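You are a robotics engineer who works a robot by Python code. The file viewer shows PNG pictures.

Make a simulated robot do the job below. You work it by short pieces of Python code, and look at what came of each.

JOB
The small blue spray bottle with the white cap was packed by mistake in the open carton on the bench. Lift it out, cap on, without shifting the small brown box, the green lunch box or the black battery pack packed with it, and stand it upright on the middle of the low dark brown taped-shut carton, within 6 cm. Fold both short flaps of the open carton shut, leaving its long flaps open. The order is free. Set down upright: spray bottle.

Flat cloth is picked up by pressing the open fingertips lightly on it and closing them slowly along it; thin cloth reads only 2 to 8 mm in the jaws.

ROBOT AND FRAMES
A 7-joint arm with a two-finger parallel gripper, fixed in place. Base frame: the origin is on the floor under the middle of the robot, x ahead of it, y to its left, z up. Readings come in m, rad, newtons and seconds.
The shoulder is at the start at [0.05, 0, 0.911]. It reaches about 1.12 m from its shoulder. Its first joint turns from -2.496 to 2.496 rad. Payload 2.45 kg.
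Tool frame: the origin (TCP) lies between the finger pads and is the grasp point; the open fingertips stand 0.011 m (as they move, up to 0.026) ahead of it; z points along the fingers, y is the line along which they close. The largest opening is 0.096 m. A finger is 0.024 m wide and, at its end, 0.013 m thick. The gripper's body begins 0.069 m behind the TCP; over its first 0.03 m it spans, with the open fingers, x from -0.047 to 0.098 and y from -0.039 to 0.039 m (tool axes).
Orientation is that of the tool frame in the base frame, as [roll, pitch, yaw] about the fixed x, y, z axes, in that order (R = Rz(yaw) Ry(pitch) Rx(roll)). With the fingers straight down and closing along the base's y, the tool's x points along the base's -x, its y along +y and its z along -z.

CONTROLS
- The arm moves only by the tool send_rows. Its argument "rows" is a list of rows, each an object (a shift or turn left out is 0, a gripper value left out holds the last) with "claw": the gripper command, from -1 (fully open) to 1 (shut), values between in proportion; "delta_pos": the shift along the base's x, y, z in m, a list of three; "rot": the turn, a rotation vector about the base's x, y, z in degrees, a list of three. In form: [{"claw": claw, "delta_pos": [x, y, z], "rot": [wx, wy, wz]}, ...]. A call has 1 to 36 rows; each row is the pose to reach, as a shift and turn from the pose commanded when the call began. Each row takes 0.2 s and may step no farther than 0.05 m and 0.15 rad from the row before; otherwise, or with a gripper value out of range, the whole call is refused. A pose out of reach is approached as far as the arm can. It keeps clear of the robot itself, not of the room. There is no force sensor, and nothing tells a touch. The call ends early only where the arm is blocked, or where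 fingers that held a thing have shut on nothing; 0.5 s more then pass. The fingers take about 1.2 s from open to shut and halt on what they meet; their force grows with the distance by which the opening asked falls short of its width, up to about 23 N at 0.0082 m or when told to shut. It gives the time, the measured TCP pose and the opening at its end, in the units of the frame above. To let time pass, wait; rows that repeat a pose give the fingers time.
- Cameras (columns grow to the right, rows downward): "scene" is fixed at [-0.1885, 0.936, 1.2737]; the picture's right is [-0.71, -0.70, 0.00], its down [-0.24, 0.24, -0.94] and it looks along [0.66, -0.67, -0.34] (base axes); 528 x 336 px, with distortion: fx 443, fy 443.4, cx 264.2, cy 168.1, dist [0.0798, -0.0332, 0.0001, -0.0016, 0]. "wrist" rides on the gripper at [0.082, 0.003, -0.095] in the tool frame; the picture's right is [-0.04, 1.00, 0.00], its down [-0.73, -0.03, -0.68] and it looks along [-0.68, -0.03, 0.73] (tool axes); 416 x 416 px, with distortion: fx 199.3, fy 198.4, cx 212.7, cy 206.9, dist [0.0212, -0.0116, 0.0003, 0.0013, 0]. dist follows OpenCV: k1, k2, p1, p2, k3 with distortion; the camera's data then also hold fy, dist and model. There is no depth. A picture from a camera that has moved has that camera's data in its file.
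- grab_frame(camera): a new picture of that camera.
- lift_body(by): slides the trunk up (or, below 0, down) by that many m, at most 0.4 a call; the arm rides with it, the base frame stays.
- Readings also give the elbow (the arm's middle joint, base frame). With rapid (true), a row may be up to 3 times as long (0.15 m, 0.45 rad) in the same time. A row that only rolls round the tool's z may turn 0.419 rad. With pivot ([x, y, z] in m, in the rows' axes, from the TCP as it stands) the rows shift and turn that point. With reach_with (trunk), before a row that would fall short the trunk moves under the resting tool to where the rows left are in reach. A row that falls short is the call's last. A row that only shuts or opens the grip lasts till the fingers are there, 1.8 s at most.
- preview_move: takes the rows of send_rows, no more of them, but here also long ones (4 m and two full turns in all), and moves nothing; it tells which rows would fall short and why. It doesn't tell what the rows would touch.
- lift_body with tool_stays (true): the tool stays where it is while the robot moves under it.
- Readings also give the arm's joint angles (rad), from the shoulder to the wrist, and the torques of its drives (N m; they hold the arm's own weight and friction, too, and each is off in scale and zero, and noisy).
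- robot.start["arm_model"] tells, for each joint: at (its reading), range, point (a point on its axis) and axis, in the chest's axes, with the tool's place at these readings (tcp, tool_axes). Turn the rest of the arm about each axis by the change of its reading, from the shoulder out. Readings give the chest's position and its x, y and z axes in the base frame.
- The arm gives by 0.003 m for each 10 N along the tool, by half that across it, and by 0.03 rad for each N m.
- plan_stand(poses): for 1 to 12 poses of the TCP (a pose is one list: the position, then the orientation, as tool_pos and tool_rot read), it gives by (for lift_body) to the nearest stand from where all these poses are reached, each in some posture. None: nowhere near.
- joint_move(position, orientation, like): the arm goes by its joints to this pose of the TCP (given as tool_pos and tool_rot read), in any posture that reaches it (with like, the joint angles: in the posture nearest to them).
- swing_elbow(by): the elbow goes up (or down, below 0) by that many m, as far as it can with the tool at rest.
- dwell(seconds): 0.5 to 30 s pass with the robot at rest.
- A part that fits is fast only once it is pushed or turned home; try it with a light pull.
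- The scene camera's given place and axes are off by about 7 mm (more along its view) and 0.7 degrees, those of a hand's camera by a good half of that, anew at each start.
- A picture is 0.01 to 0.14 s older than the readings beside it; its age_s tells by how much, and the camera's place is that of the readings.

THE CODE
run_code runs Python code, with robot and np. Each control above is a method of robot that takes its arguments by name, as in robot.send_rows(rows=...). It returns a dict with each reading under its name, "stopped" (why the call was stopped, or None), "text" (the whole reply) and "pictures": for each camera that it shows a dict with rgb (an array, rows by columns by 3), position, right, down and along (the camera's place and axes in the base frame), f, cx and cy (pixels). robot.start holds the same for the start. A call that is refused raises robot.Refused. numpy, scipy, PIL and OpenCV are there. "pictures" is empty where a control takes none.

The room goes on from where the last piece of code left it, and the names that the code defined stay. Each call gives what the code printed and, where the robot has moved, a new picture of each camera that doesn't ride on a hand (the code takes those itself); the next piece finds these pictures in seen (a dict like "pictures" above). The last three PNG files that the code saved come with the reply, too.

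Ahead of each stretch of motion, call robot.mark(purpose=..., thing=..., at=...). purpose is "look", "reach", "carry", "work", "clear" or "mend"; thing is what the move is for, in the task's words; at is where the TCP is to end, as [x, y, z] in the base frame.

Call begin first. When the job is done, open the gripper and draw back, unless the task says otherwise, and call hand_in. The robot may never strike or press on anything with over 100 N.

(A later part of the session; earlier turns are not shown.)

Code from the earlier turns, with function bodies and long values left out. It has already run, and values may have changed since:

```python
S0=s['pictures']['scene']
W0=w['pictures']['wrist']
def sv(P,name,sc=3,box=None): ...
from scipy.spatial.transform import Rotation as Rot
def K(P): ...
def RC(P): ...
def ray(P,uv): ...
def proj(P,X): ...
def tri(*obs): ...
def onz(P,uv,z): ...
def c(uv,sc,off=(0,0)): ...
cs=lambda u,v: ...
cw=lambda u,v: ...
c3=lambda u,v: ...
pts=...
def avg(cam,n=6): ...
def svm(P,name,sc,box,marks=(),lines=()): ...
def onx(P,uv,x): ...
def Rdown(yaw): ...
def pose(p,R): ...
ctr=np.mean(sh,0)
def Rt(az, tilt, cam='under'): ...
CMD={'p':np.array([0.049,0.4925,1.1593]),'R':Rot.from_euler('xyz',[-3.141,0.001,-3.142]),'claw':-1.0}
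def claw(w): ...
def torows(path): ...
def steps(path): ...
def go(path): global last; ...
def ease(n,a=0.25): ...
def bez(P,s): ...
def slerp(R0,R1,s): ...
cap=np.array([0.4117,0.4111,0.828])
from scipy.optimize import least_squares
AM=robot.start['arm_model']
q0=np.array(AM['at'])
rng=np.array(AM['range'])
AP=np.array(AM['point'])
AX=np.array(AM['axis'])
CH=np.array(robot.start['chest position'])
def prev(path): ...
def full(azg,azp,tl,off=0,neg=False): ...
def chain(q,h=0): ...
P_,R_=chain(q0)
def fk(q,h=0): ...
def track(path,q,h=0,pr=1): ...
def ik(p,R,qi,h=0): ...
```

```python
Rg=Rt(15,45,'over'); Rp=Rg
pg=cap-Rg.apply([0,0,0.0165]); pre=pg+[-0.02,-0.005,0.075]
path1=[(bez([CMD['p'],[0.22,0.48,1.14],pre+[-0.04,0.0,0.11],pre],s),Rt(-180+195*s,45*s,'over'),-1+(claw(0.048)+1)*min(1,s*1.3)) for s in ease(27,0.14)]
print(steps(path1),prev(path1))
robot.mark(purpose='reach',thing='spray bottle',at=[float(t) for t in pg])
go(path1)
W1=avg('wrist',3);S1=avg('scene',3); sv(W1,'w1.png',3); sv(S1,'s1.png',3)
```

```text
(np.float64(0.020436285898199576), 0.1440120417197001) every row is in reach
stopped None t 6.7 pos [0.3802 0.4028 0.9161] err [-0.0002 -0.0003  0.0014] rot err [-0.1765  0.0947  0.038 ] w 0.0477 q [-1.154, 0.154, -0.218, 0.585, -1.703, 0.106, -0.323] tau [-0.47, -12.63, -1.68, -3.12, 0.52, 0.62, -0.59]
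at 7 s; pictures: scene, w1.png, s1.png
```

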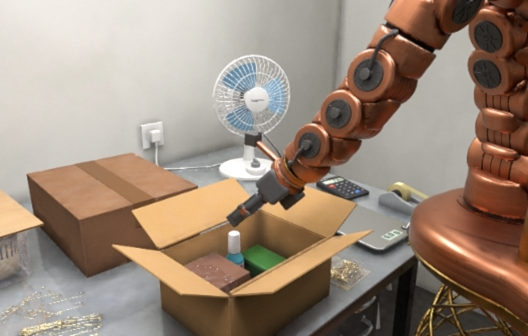

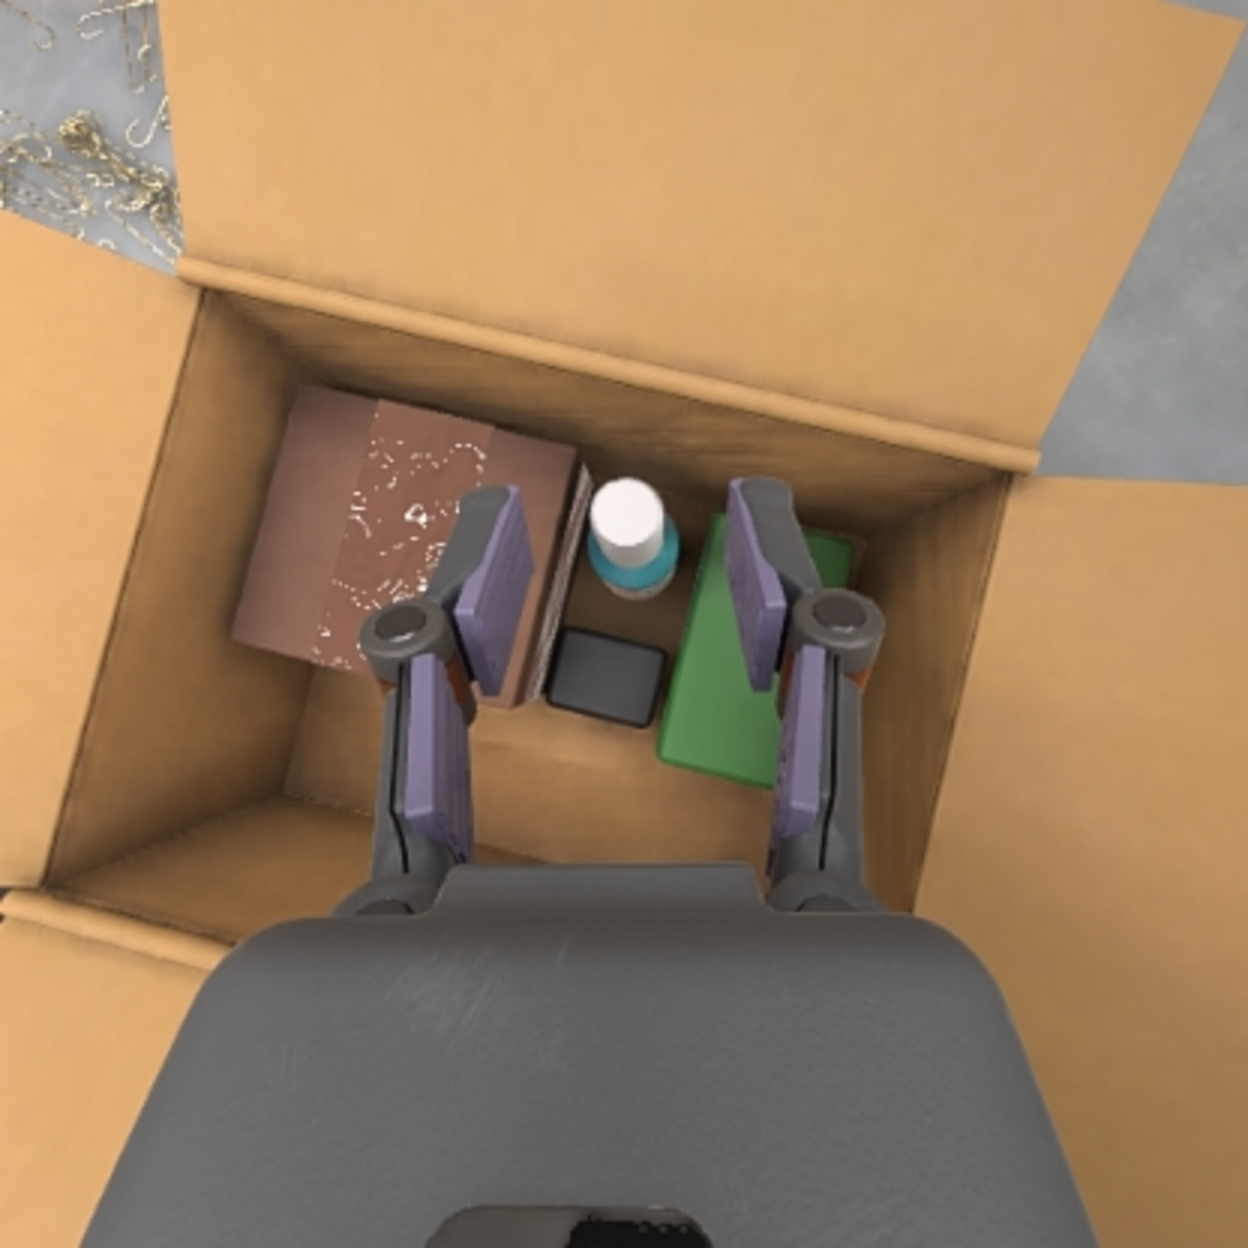

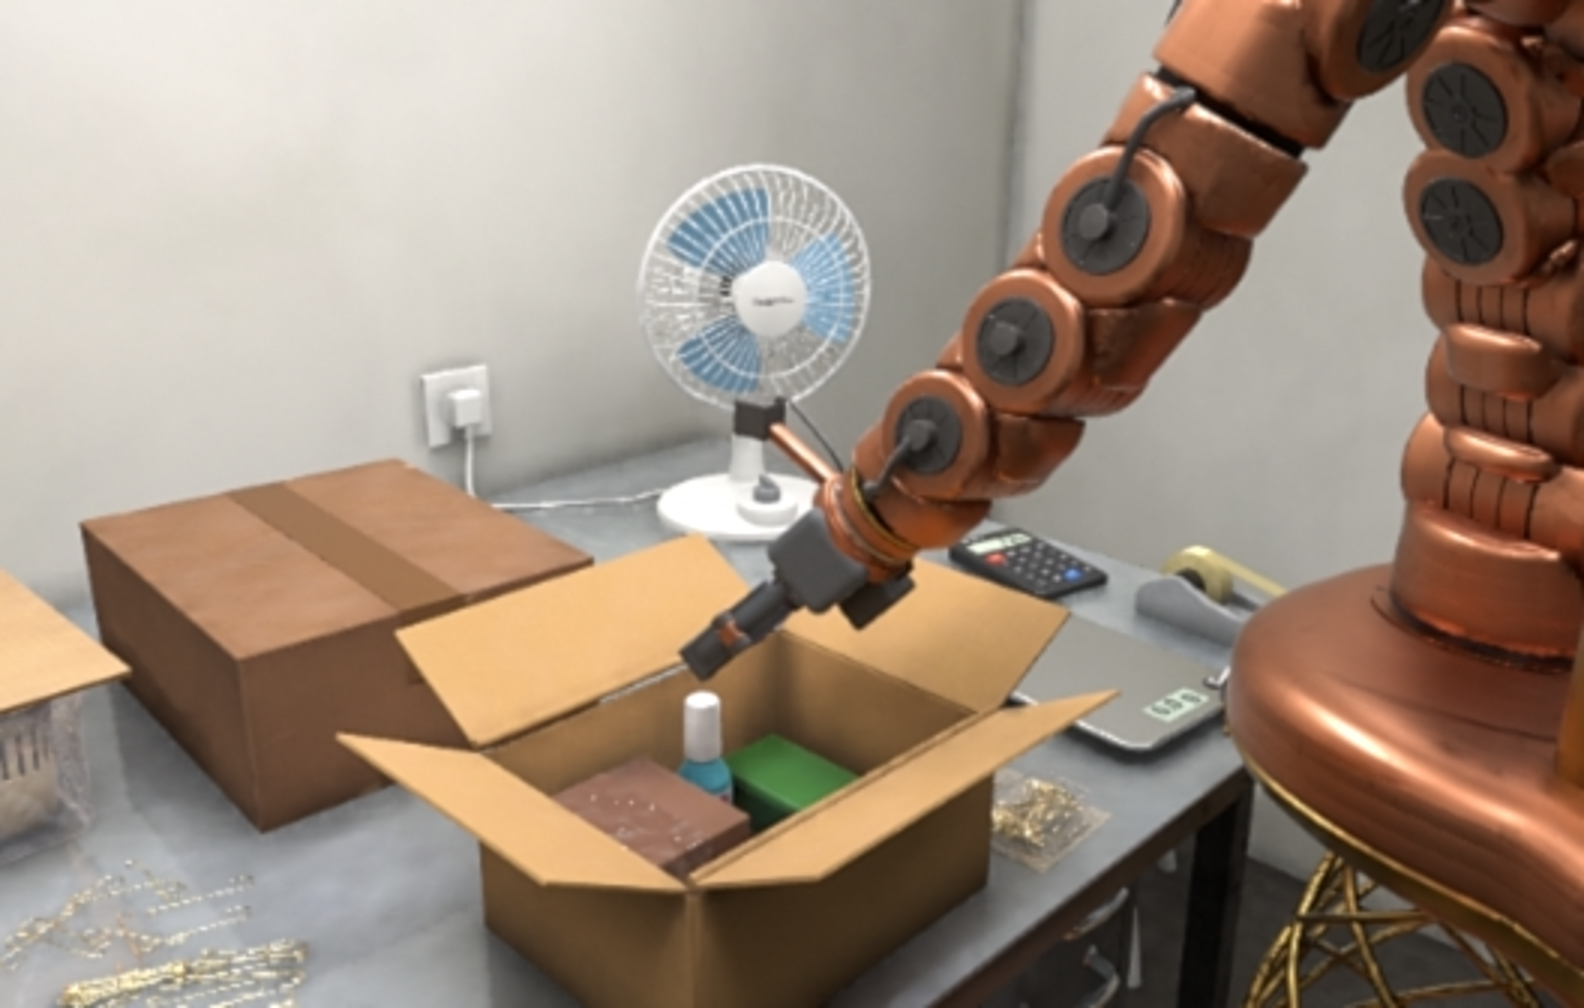

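```python
T0=(np.array([0.049,0.4925,1.1593]),Rot.from_euler('xyz',[-3.141,0.001,-3.142]))
T1=(np.array(last['tool_pos']),Rot.from_euler('xyz',last['tool_rot']))
obs={k:{'S':a,'W0':b} for k,(a,b) in pts.items()}
del obs['short- far']['W0']; del obs['short- far']
for k,uv in {'rim far +y':(182,275),'rim far -y':(1034,470),'rim near +y':(10,893),'longfar tip -y':(1244,22),'cap top':(627,511),'brown far -y':(577,448),'brown near -y':(513,707),'green far -y':(853,541)}.items(): obs[k]['W1']=c3(*uv)
obs['brown far +y']={'W0':cw(907,563),'W1':c3(300,385)}
obs['brown near +y']={'W0':cw(921,391),'W1':c3(231,637)}
obs['ring']={'W0':cw(763,455),'W1':c3(416,514)}
cams={'S':S0,'W0':W0,'W1':W1}
def adj(P,d):
    Q=dict(P);M=RC(P);U,_,Vt=np.linalg.svd(M);M=U@Vt
    Q['position']=np.array(P['position'])+M@d[:3];M=M@Rot.from_rotvec(d[3:]).as_matrix();Q['right'],Q['down'],Q['along']=M.T;return Q
keys=list(obs)
X0=np.array([tri(*[(cams[n],uv) for n,uv in obs[k].items()])[0] for k in keys])
def res(v):
    ds,dw=v[:6],v[6:12];ky,kz,kx,ext=v[12:16];Xs=v[16:].reshape(-1,3)
    C={'S':adj(S0,ds),'W0':adj(W0,dw),'W1':adj(W1,dw)};r=[]
    for k,x in zip(keys,Xs):
        for n,uv in obs[k].items(): r+=list((proj(C[n],x)[0]-uv)/(1.5 if 'rim' in k else 0.6))
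    t0=lambda x:T0[0]+T0[1].apply(x);t1=lambda x:T1[0]+T1[1].apply(x)
    for n,x,uv,sg in [('W1',t1([.011,-.02385,.011+ext]),c3(517,488),1.5),('W1',t1([.011,.02385,.011+ext]),c3(730,482),1.5),
       ('W1',t1([-.011,-.02385,.011+ext]),c3(533,567),1.5),('W1',t1([-.011,.02385,.011+ext]),c3(724,563),1.5),
       ('W1',t1([kx,-.02385-ky,kz+ext]),c3(400,622),1),('W1',t1([kx,.02385+ky,kz+ext]),c3(839,612),1),
       ('W0',t0([kx,-.048-ky,kz]),c((146,457),2),1),('W0',t0([kx,.048+ky,kz]),c((688,444),2),2),
       ('S',t0([-.012,-.048,.011]),c((578,962),8,(335,0)),1),('S',t0([.012,-.048,.011]),c((736,990),8,(335,0)),1),
       ('S',t1([0,-.0368,.011+ext]),c3(690,667),1.2)]:
        r+=list((proj(C[n],x)[0]-uv)/sg)
    r+=list(ds[:3]/[.005,.005,.008])+list(ds[3:]/.008)+list(dw[:3]/.003)+list(dw[3:]/.005)+[(ky-.014)/.003,(kz+.036)/.003,(kx-.014)/.002,(ext-.0125)/.002]
    return np.array(r)
sol=least_squares(res,np.r_[np.zeros(12),.014,-.036,.014,.0125,X0.ravel()],loss='soft_l1')
DS,DW=sol.x[:6],sol.x[6:12];print(DS,DW,sol.x[12:16],np.sqrt(np.mean(sol.fun**2)),np.abs(sol.fun).max())
XB=dict(zip(keys,sol.x[16:].reshape(-1,3)))
for k in keys: print(k,XB[k])
Sa,W1a,W0a=adj(S0,DS),adj(W1,DW),adj(W0,DW)
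zt=(XB['shut near +y top'][2]+XB['shut near -y top'][2])/2
sh=np.array([onz(Sa,c3(*p),zt) for p in[(240,660),(594,560),(402,459),(81,524)]]);print(sh,sh.mean(0))
def circ(cn,r): return [np.array(cn)+[r*np.cos(a),r*np.sin(a),0] for a in np.linspace(0,2*np.pi,25)]
b=XB['cap top']
L=[circ(b,.0115),circ([b[0],b[1],.807],.0125),circ([b[0],b[1],.79],.019),circ([b[0],b[1],.73],.019)]
svm(Sa,'b.png',12,(200,220,280,290),[],L); svm(W1a,'bw.png',10,(165,130,255,220),[],L)
```

```text
[-0.0057 -0.0006  0.0081 -0.0002  0.0074 -0.0018] [ 0.0051  0.0013  0.0007 -0.0045 -0.0031 -0.001 ] [ 0.0133 -0.034   0.012   0.0151] 1.3706307369636048 11.981199655689116
rim far +y [0.4476 0.5599 0.8655]
rim far -y [0.4486 0.2983 0.8597]
rim near +y [0.256  0.5625 0.8659]
rim near -y [0.2597 0.3006 0.8602]
longfar tip +y [0.5328 0.5588 0.9138]
longfar tip -y [0.5342 0.3021 0.9111]
longnear tip +y [0.1679 0.5602 0.913 ]
longnear tip -y [0.1671 0.3083 0.9134]
short+ far [0.4474 0.6439 0.9083]
cap top [0.4102 0.413  0.8563]
bottom near -y [0.2539 0.3032 0.7344]
shut near +y top [0.6484 0.6096 0.8726]
shut near -y top [0.6302 0.332  0.8702]
brown far -y [0.4382 0.4415 0.8139]
brown near -y [0.336  0.4419 0.8136]
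green far -y [0.4337 0.3238 0.7852]
brown far +y [0.4375 0.5512 0.8155]
brown near +y [0.3367 0.5541 0.8137]
ring [0.4028 0.5099 0.7815]
[[0.6508 0.6086 0.8714]
 [0.6261 0.3347 0.8714]
 [0.9708 0.3027 0.8714]
 [0.9953 0.5846 0.8714]] [0.8108 0.4577 0.8714]
at 7 s; pictures: b.png, bw.png
```

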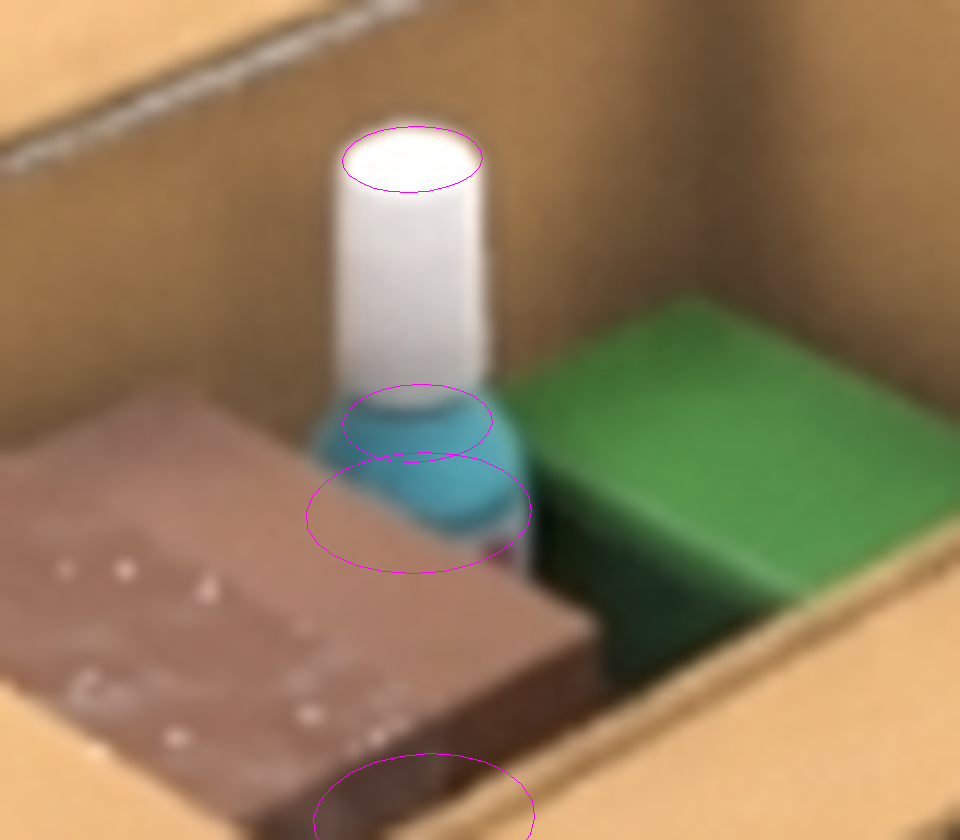

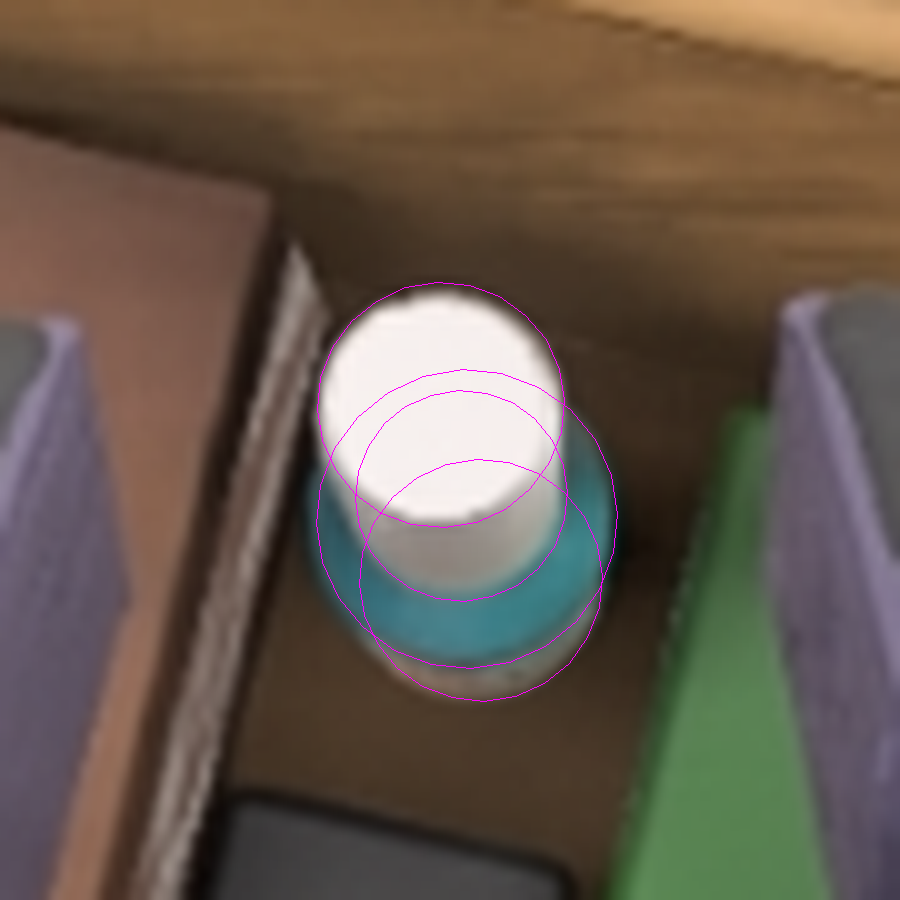

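```python
del obs['ring']; keys=list(obs)
X0=np.array([XB[k] for k in keys])
sol=least_squares(res,np.r_[np.zeros(12),.014,-.036,.014,.0125,X0.ravel()],loss='soft_l1')
DS,DW=sol.x[:6],sol.x[6:12];print(DS,DW,sol.x[12:16],np.sqrt(np.mean(sol.fun**2)),np.abs(sol.fun).max()); print(sol.fun.round(1))
XB=dict(zip(keys,sol.x[16:].reshape(-1,3)))
for k in keys: print(k,XB[k])
Sa,W1a,W0a=adj(S0,DS),adj(W1,DW),adj(W0,DW)
zt=(XB['shut near +y top'][2]+XB['shut near -y top'][2])/2
sh=np.array([onz(Sa,c3(*p),zt) for p in[(240,660),(594,560),(402,459),(81,524)]]);print(sh,sh.mean(0))
def fingerlines(p,R,w,tip):
    L=[]
    for sy in(1,-1):
        for yy in (w/2,w/2+.013):
            L.append([p+R.apply([dx,sy*yy,dz]) for dx,dz in[(-.012,tip),(.012,tip),(.012,tip-.04),(-.012,tip-.04),(-.012,tip)]])
    return L
L=fingerlines(*T1,.0477,.0245)
svm(adj(S1,DS),'b.png',10,(200,170,310,290),[T1[0]],L); svm(W1a,'bw.png',6,(110,130,310,250),[T1[0]],L)
# bench height from the vertical edges of the shut carton
def zon(P,uv,xy):
    o,d=ray(P,uv); t=(np.array(xy)-o[:2])@d[:2]/(d[:2]@d[:2]); return o+d*t
print(zon(Sa,c3(263,832),sh[0][:2]))
```

```text
[-0.0058 -0.0006  0.0078 -0.0004  0.0074 -0.0023] [ 0.0052  0.0014  0.0007 -0.004  -0.0036 -0.0011] [ 0.0134 -0.0341  0.0119  0.0151] 0.8884393208075316 6.951412855906028
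[-0.4 -0.4  0.3  0.4  0.1  0.3  0.4 -0.1 -1.1  0.2 -0.3 -0.2 -0.7 -0.3  0.6 -0.1  0.3  0.4  0.2  0.1  0.1  0.3  0.2  0.4  0.1  0.7 -0.1 -0.3 -0.2 -0.4 -0.
 -0.  -0.3 -0.2 -0.2 -0.6 -0.4 -0.2 -0.2 -0.5 -0.1 -0.1 -0.1 -0.3  0.1  0.5 -0.5  1.3 -0.1  0.   0.2  0.1  0.1  0.3  0.   0.   0.   0.  -0.2 -0.5 -0.1 -1.
  0.3  0.2  0.2  0.3 -0.  -0.1  0.2  0.1 -0.4  0.1 -0.2 -0.1  0.7  0.1  0.4  0.3 -0.  -0.2 -0.1 -0.1 -0.  -0.   0.1  0.1  0.   0.   1.   0.7  0.3  0.3  0.8
  0.   0.3 -0.4  1.8  0.8  0.5 -0.1 -4.7 -0.5 -7.  -0.1  0.1  0.1 -0.1  0.  -0.3  0.2 -1.2 -0.1  1.  -0.1  0.9 -0.3  1.7  0.5  0.2 -0.8 -0.7 -0.2 -0.2  0.6
 -1.   1.3]
rim far +y [0.4476 0.5601 0.8654]
rim far -y [0.4488 0.2981 0.8593]
rim near +y [0.2558 0.5626 0.8658]
rim near -y [0.26   0.3002 0.8597]
longfar tip +y [0.5334 0.5587 0.9132]
longfar tip -y [0.535  0.3016 0.9105]
longnear tip +y [0.1679 0.5601 0.9127]
longnear tip -y [0.1671 0.3079 0.9131]
short+ far [0.4478 0.6439 0.9078]
cap top [0.4103 0.413  0.8561]
bottom near -y [0.254  0.3027 0.7338]
shut near +y top [0.6492 0.6095 0.8718]
shut near -y top [0.6312 0.3315 0.8695]
brown far -y [0.4383 0.4416 0.8136]
brown near -y [0.336  0.442  0.8134]
green far -y [0.4339 0.3237 0.7848]
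brown far +y [0.4375 0.5512 0.8156]
brown near +y [0.3366 0.5541 0.8137]
[[0.6517 0.6085 0.8706]
 [0.6271 0.3341 0.8706]
 [0.972  0.3024 0.8706]
 [0.9963 0.5846 0.8706]] [0.8118 0.4574 0.8706]
[0.6519 0.6092 0.7381]
at 7 s; pictures: b.png, bw.png
```

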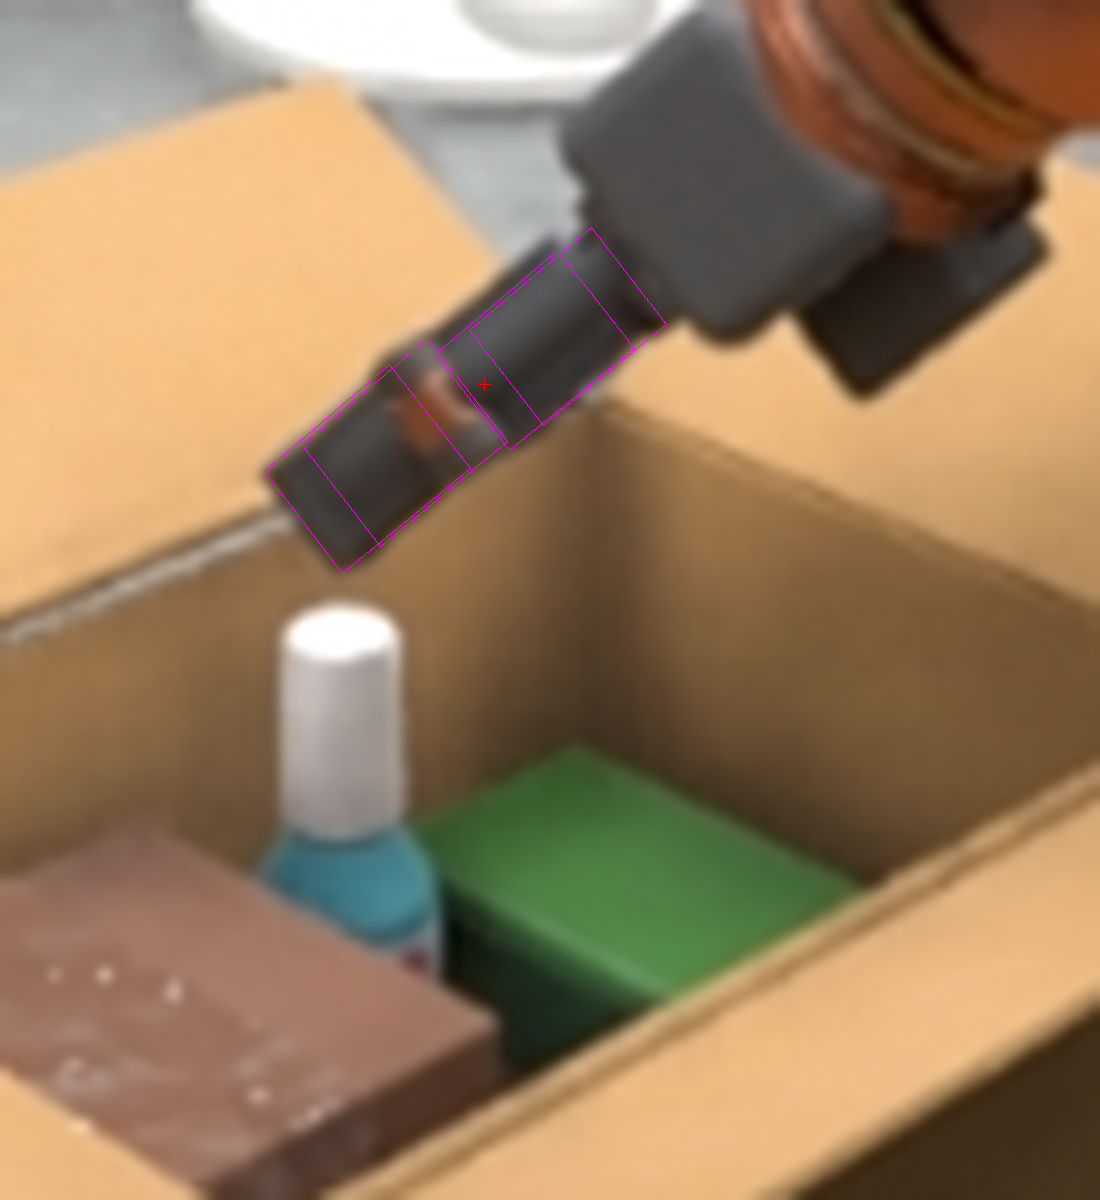

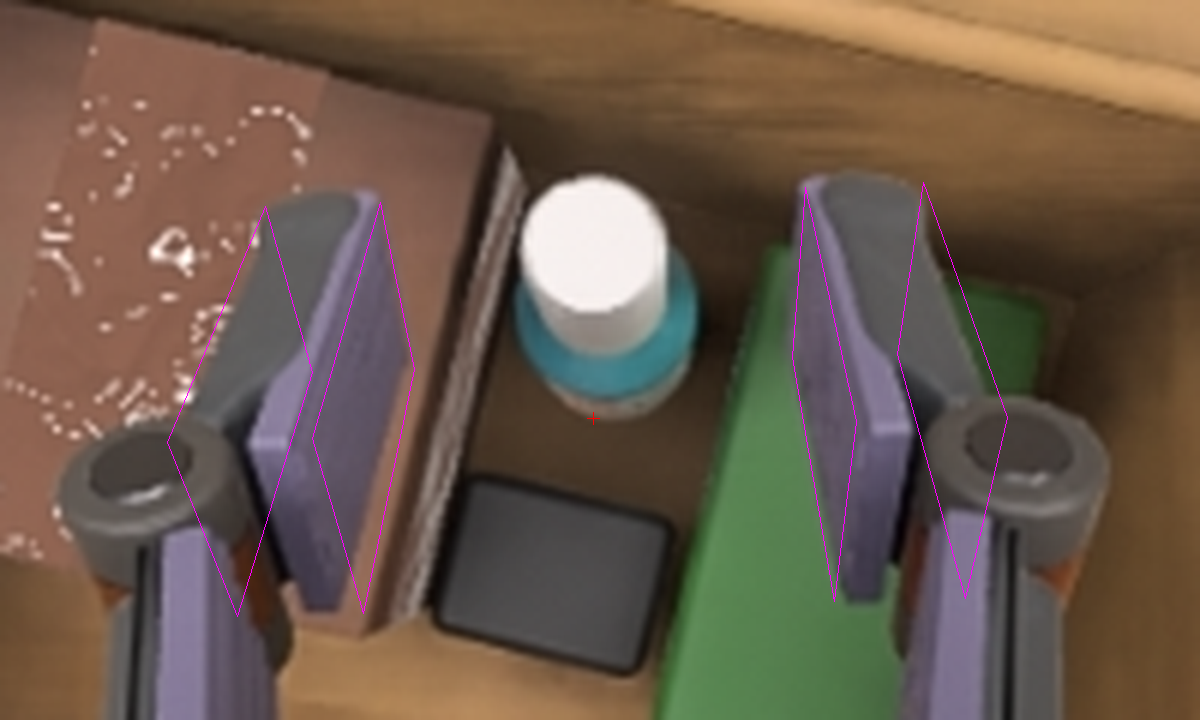

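```python
cap=np.array([0.4103,0.4130,0.8365]); pg=cap-Rg.apply([0,0,0.015])
p0=CMD['p']
path=[(bez([p0,pg+[-0.003,0,0.035],pg],s),Rg,None) for s in ease(7,0.35)]
path+=[(pg,Rg,claw(0.017))]
print(steps(path),prev(path))
go(path)
W2=avg('wrist',3);S2=avg('scene',3); T2=(np.array(last['tool_pos']),Rot.from_euler('xyz',last['tool_rot']))
sv(W2,'w1.png',3); sv(S2,'s1.png',8,(170,170,330,300))
```

```text
(np.float64(0.013670480711426104), 0.0) every row is in reach
stopped None t 9.6 pos [0.3995 0.4121 0.8487] err [-0.0006  0.0018  0.0016] rot err [ 0.1252 -0.0614  0.1739] w 0.0235 q [-1.138, 0.218, -0.113, 0.576, -2.037, 0.183, -0.094] tau [-0.48, -14.44, -2.1, -2.57, -0.07, 1.06, -0.31]
at 10 s; pictures: scene, w1.png, s1.png
```

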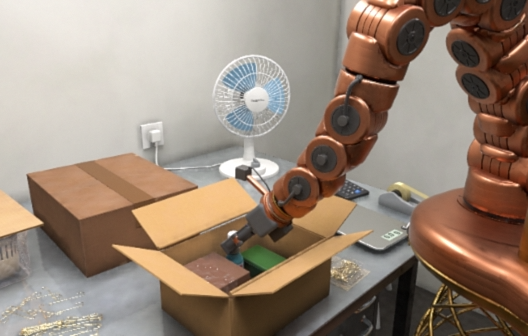

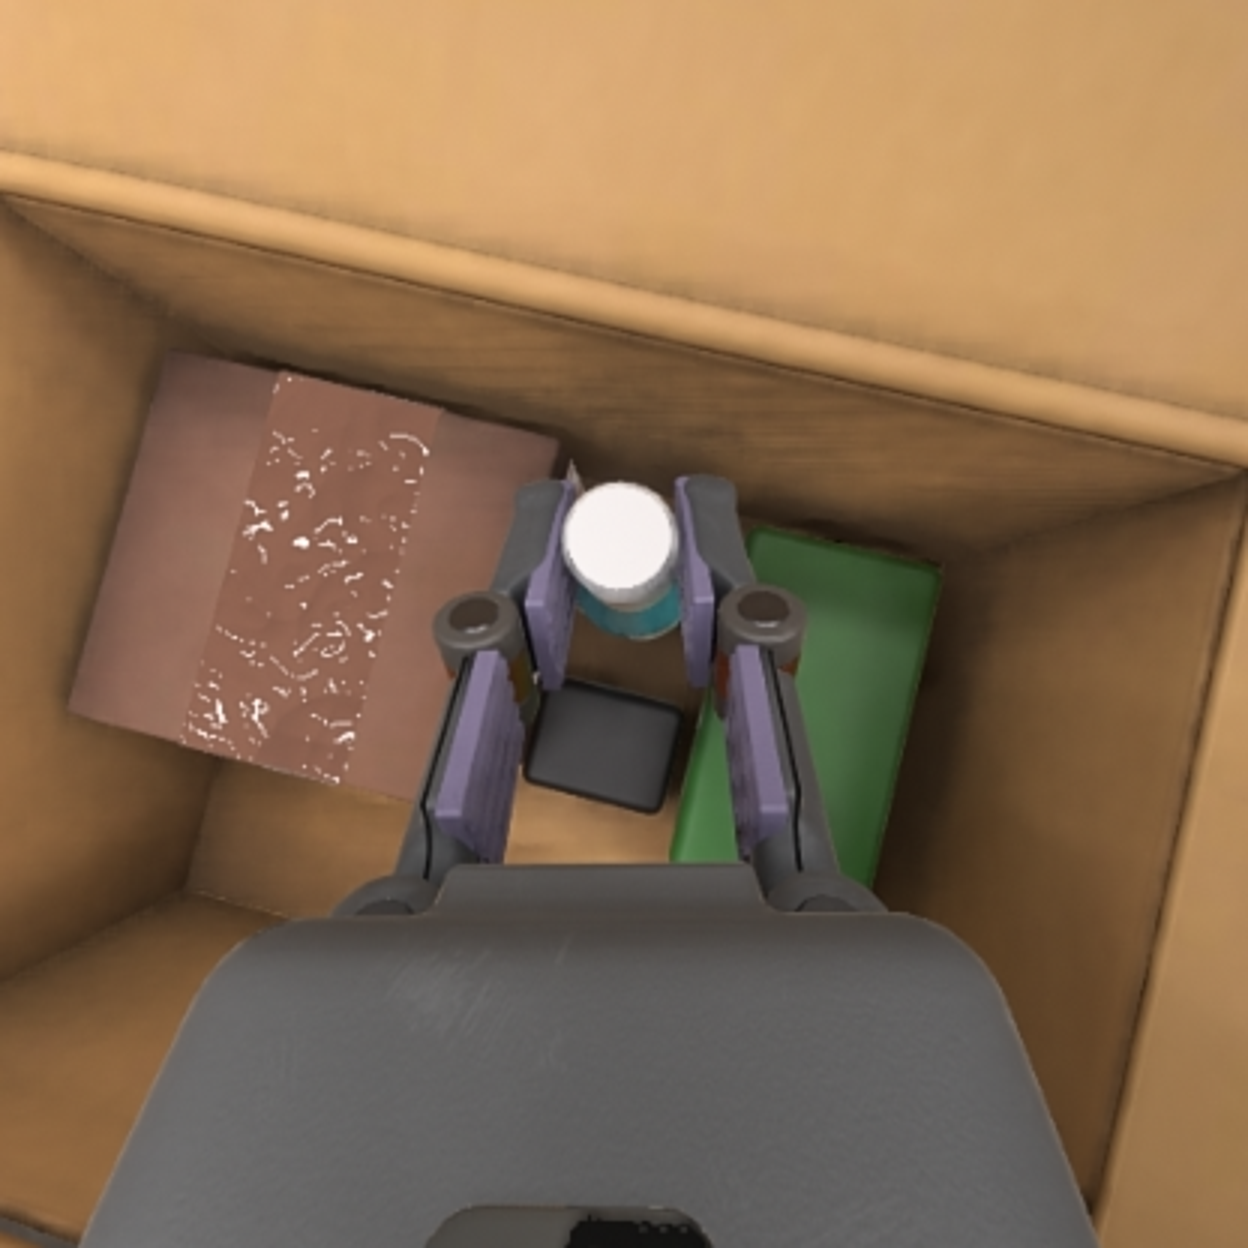

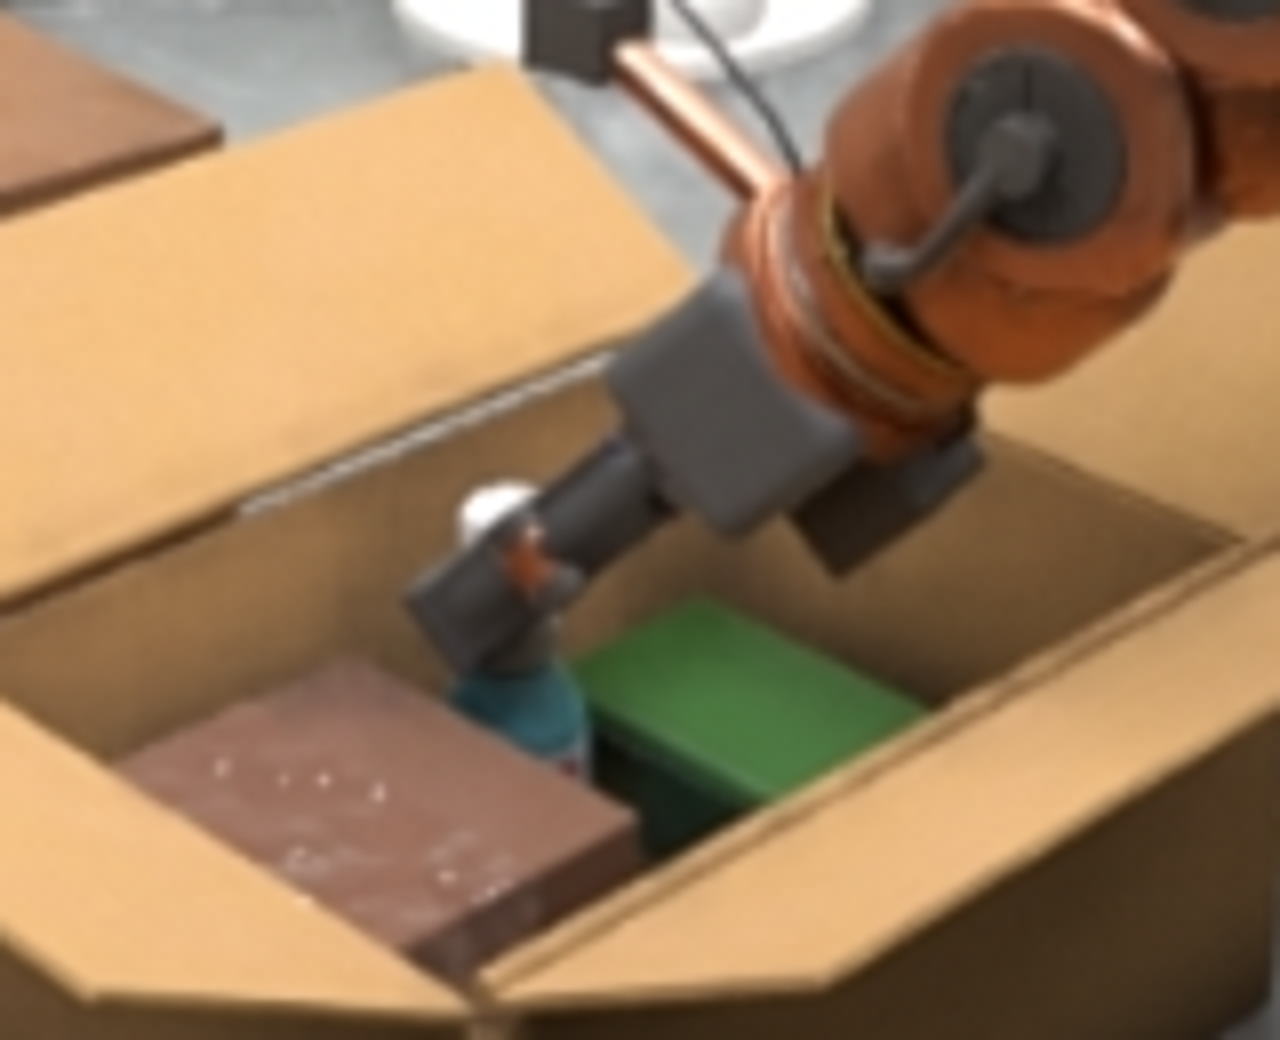

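```python
ctr=sh.mean(0)
pp=np.array([ctr[0],ctr[1],cap[2]+0.133])-Rp.apply([0,0,0.015])
robot.mark(purpose='carry',thing='spray bottle',at=[float(t) for t in pp])
p0=CMD['p']
path=[(p0+np.array([-0.002,-0.003,0.12])*s,Rg,None) for s in ease(10,0.45)]
print(steps(path),prev(path))
go(path)
W3=avg('wrist',3);S3=avg('scene',3); T3=(np.array(last['tool_pos']),Rot.from_euler('xyz',last['tool_rot']))
sv(W3,'w1.png',3); sv(S3,'s1.png',8,(170,150,330,300))
```

```text
(np.float64(0.01779591924009563), 0.0) every row is in reach
stopped None t 11.9 pos [0.3979 0.4078 0.968 ] err [-0.0002  0.0005  0.0009] rot err [ 0.0861 -0.0719  0.1334] w 0.0235 q [-1.126, 0.12, -0.119, 0.564, -1.471, 0.14, -0.78] tau [-0.52, -13.82, -2.5, -3.64, -0.49, 0.53, -0.27]
at 12 s; pictures: scene, w1.png, s1.png
```

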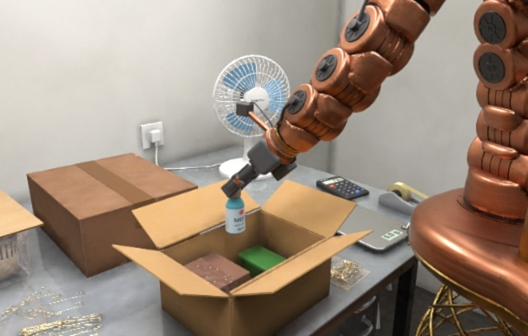

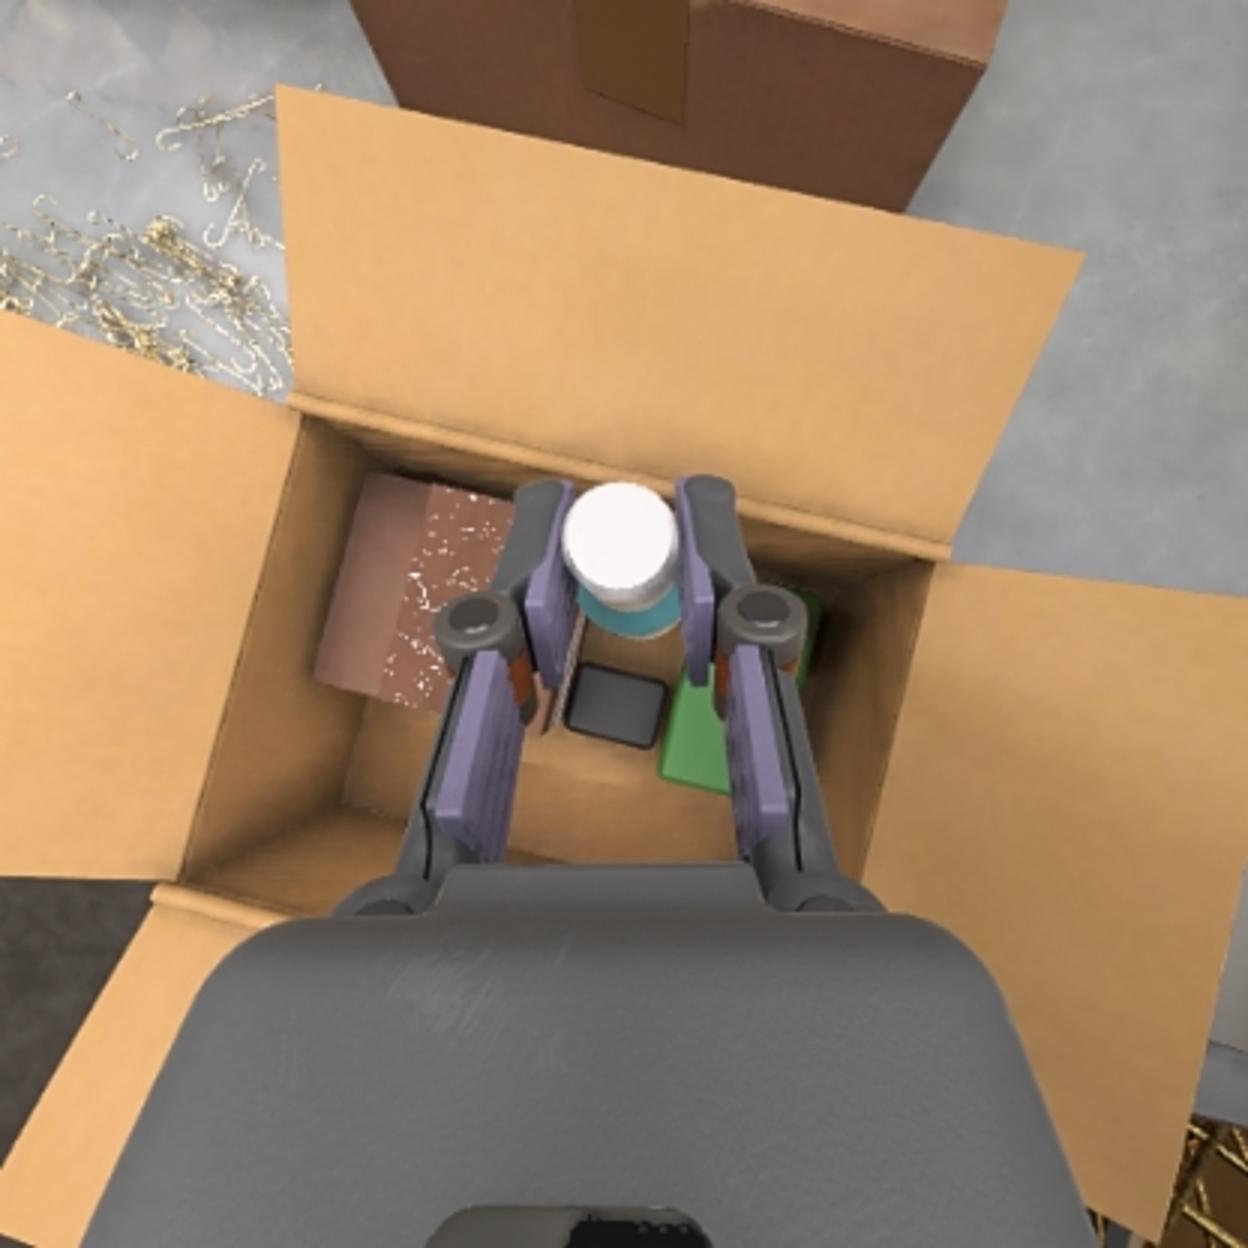

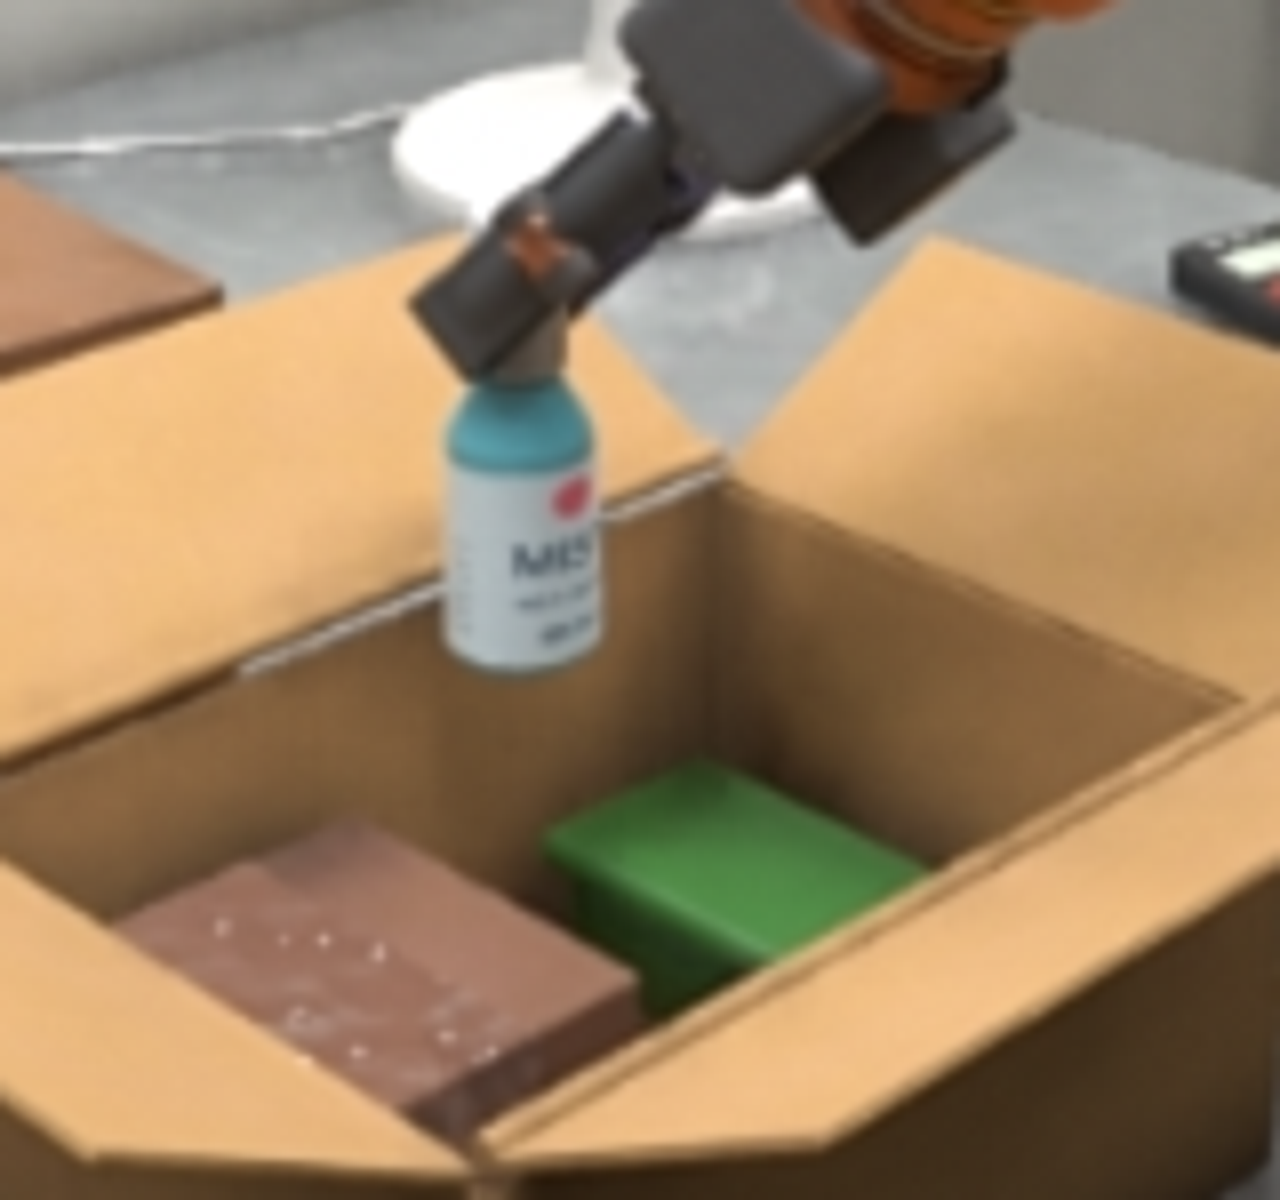

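```python
capT=T2[1].inv().apply(np.array([0.4103,0.4140,0.8561])-T2[0]); print(capT)
ct=T3[0]+T3[1].apply(capT)
dirc=Sa['position'][:2]-ct[:2];dirc/=np.linalg.norm(dirc)
bot=zon(Sa,c((524,680),8,(170,150)),ct[:2]+0.0175*dirc); print(ct,bot,'len',ct[2]-bot[2],'tcp above bottom',T3[0][2]-bot[2])
W3a=adj(W3,DW)
print(tri((Sa,c3(594,560)),(W3a,c3(988,66)),(W0a,cw(487,901))))
HB=T3[0][2]-bot[2]
pp[2]=0.8706+HB; hov=pp+[-0.004,0,0.022]
p0=CMD['p']
B=[p0,p0+[-0.005,0,0.125],p0+[0.02,0.005,0.125],hov+[-0.10,-0.01,0.06],hov+[-0.02,0,0.04],hov]
ss=np.linspace(0,1,400);Pb=np.array([bez(B,s) for s in ss]);al=np.r_[0,np.cumsum(np.linalg.norm(np.diff(Pb,axis=0),axis=1))]
path=[(bez(B,np.interp(s*al[-1],al,ss)),Rg,None) for s in ease(22,0.3)]
print(np.array([q[0]-[-.01,0,HB] for q in path]).round(3)); print(steps(path),prev(path+[(pp,Rg,None)]))
```

```text
[0.013  0.001  0.0025]
[0.4087 0.4097 0.9754] [0.3964 0.4223 0.8607] len 0.11468758092540976 tcp above bottom 0.10728689305564942
(array([0.6313, 0.3301, 0.8693]), [0.0011, 0.0031, 0.0029])
[[0.408 0.407 0.863]
 [0.408 0.407 0.873]
 [0.408 0.407 0.889]
 [0.41  0.408 0.91 ]
 [0.42  0.409 0.933]
 [0.441 0.412 0.95 ]
 [0.467 0.416 0.959]
 [0.495 0.419 0.962]
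 [0.524 0.423 0.963]
 [0.552 0.426 0.962]
 [0.58  0.43  0.96 ]
 [0.608 0.433 0.957]
 [0.636 0.436 0.953]
 [0.664 0.44  0.949]
 [0.692 0.443 0.943]
 [0.719 0.446 0.937]
 [0.745 0.449 0.93 ]
 [0.769 0.451 0.922]
 [0.787 0.453 0.913]
 [0.8   0.454 0.903]
 [0.806 0.455 0.895]
 [0.808 0.455 0.893]]
(np.float64(0.0284292537556669), 0.0) every row is in reach
at 12 s; pictures: scene
```

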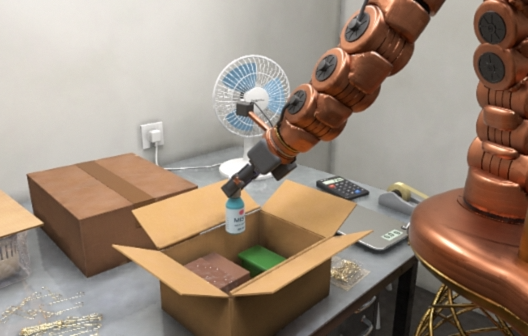

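```python
go(path)
W4=avg('wrist',3);S4=avg('scene',3); T4=(np.array(last['tool_pos']),Rot.from_euler('xyz',last['tool_rot']))
sv(W4,'w1.png',3); sv(S4,'s1.png',7,(15,70,225,230))
print(last['text'])
```

```text
stopped None t 16.8 pos [0.7956 0.4551 1.0019] err [-0.0019  0.0004  0.002 ] rot err [0.0173 0.0283 0.0355] w 0.0235 q [-0.922, 0.412, 0.197, 0.079, -0.401, 0.274, -2.745] tau [-0.46, -22.64, -4.67, -7.38, -0.47, -1.64, -0.36]
t: 16.8
tool_pos: [0.7956, 0.4551, 1.0019]
tool_rot: [-3.141, -0.785, 0.262]
grip_width: 0.0235
joint angles: [-0.922, 0.412, 0.197, 0.079, -0.401, 0.274, -2.745]
joint torques: [-0.46, -22.64, -4.67, -7.38, -0.47, -1.64, -0.36]
elbow: [0.4231, 0.2946, 1.2037]
joints allow a turn about the tool's z of: [5.934, -0.349]
trunk travel left (down, up): [-0.571, 0.069]
chest position: [0.0002, 0.0008, 0.9953]
chest axes: [[1.0, 0.0001, 0.0], [-0.0001, 1.0, -0.0002], [0.0, 0.0002, 1.0]]
at 17 s; pictures: scene, w1.png, s1.png
```

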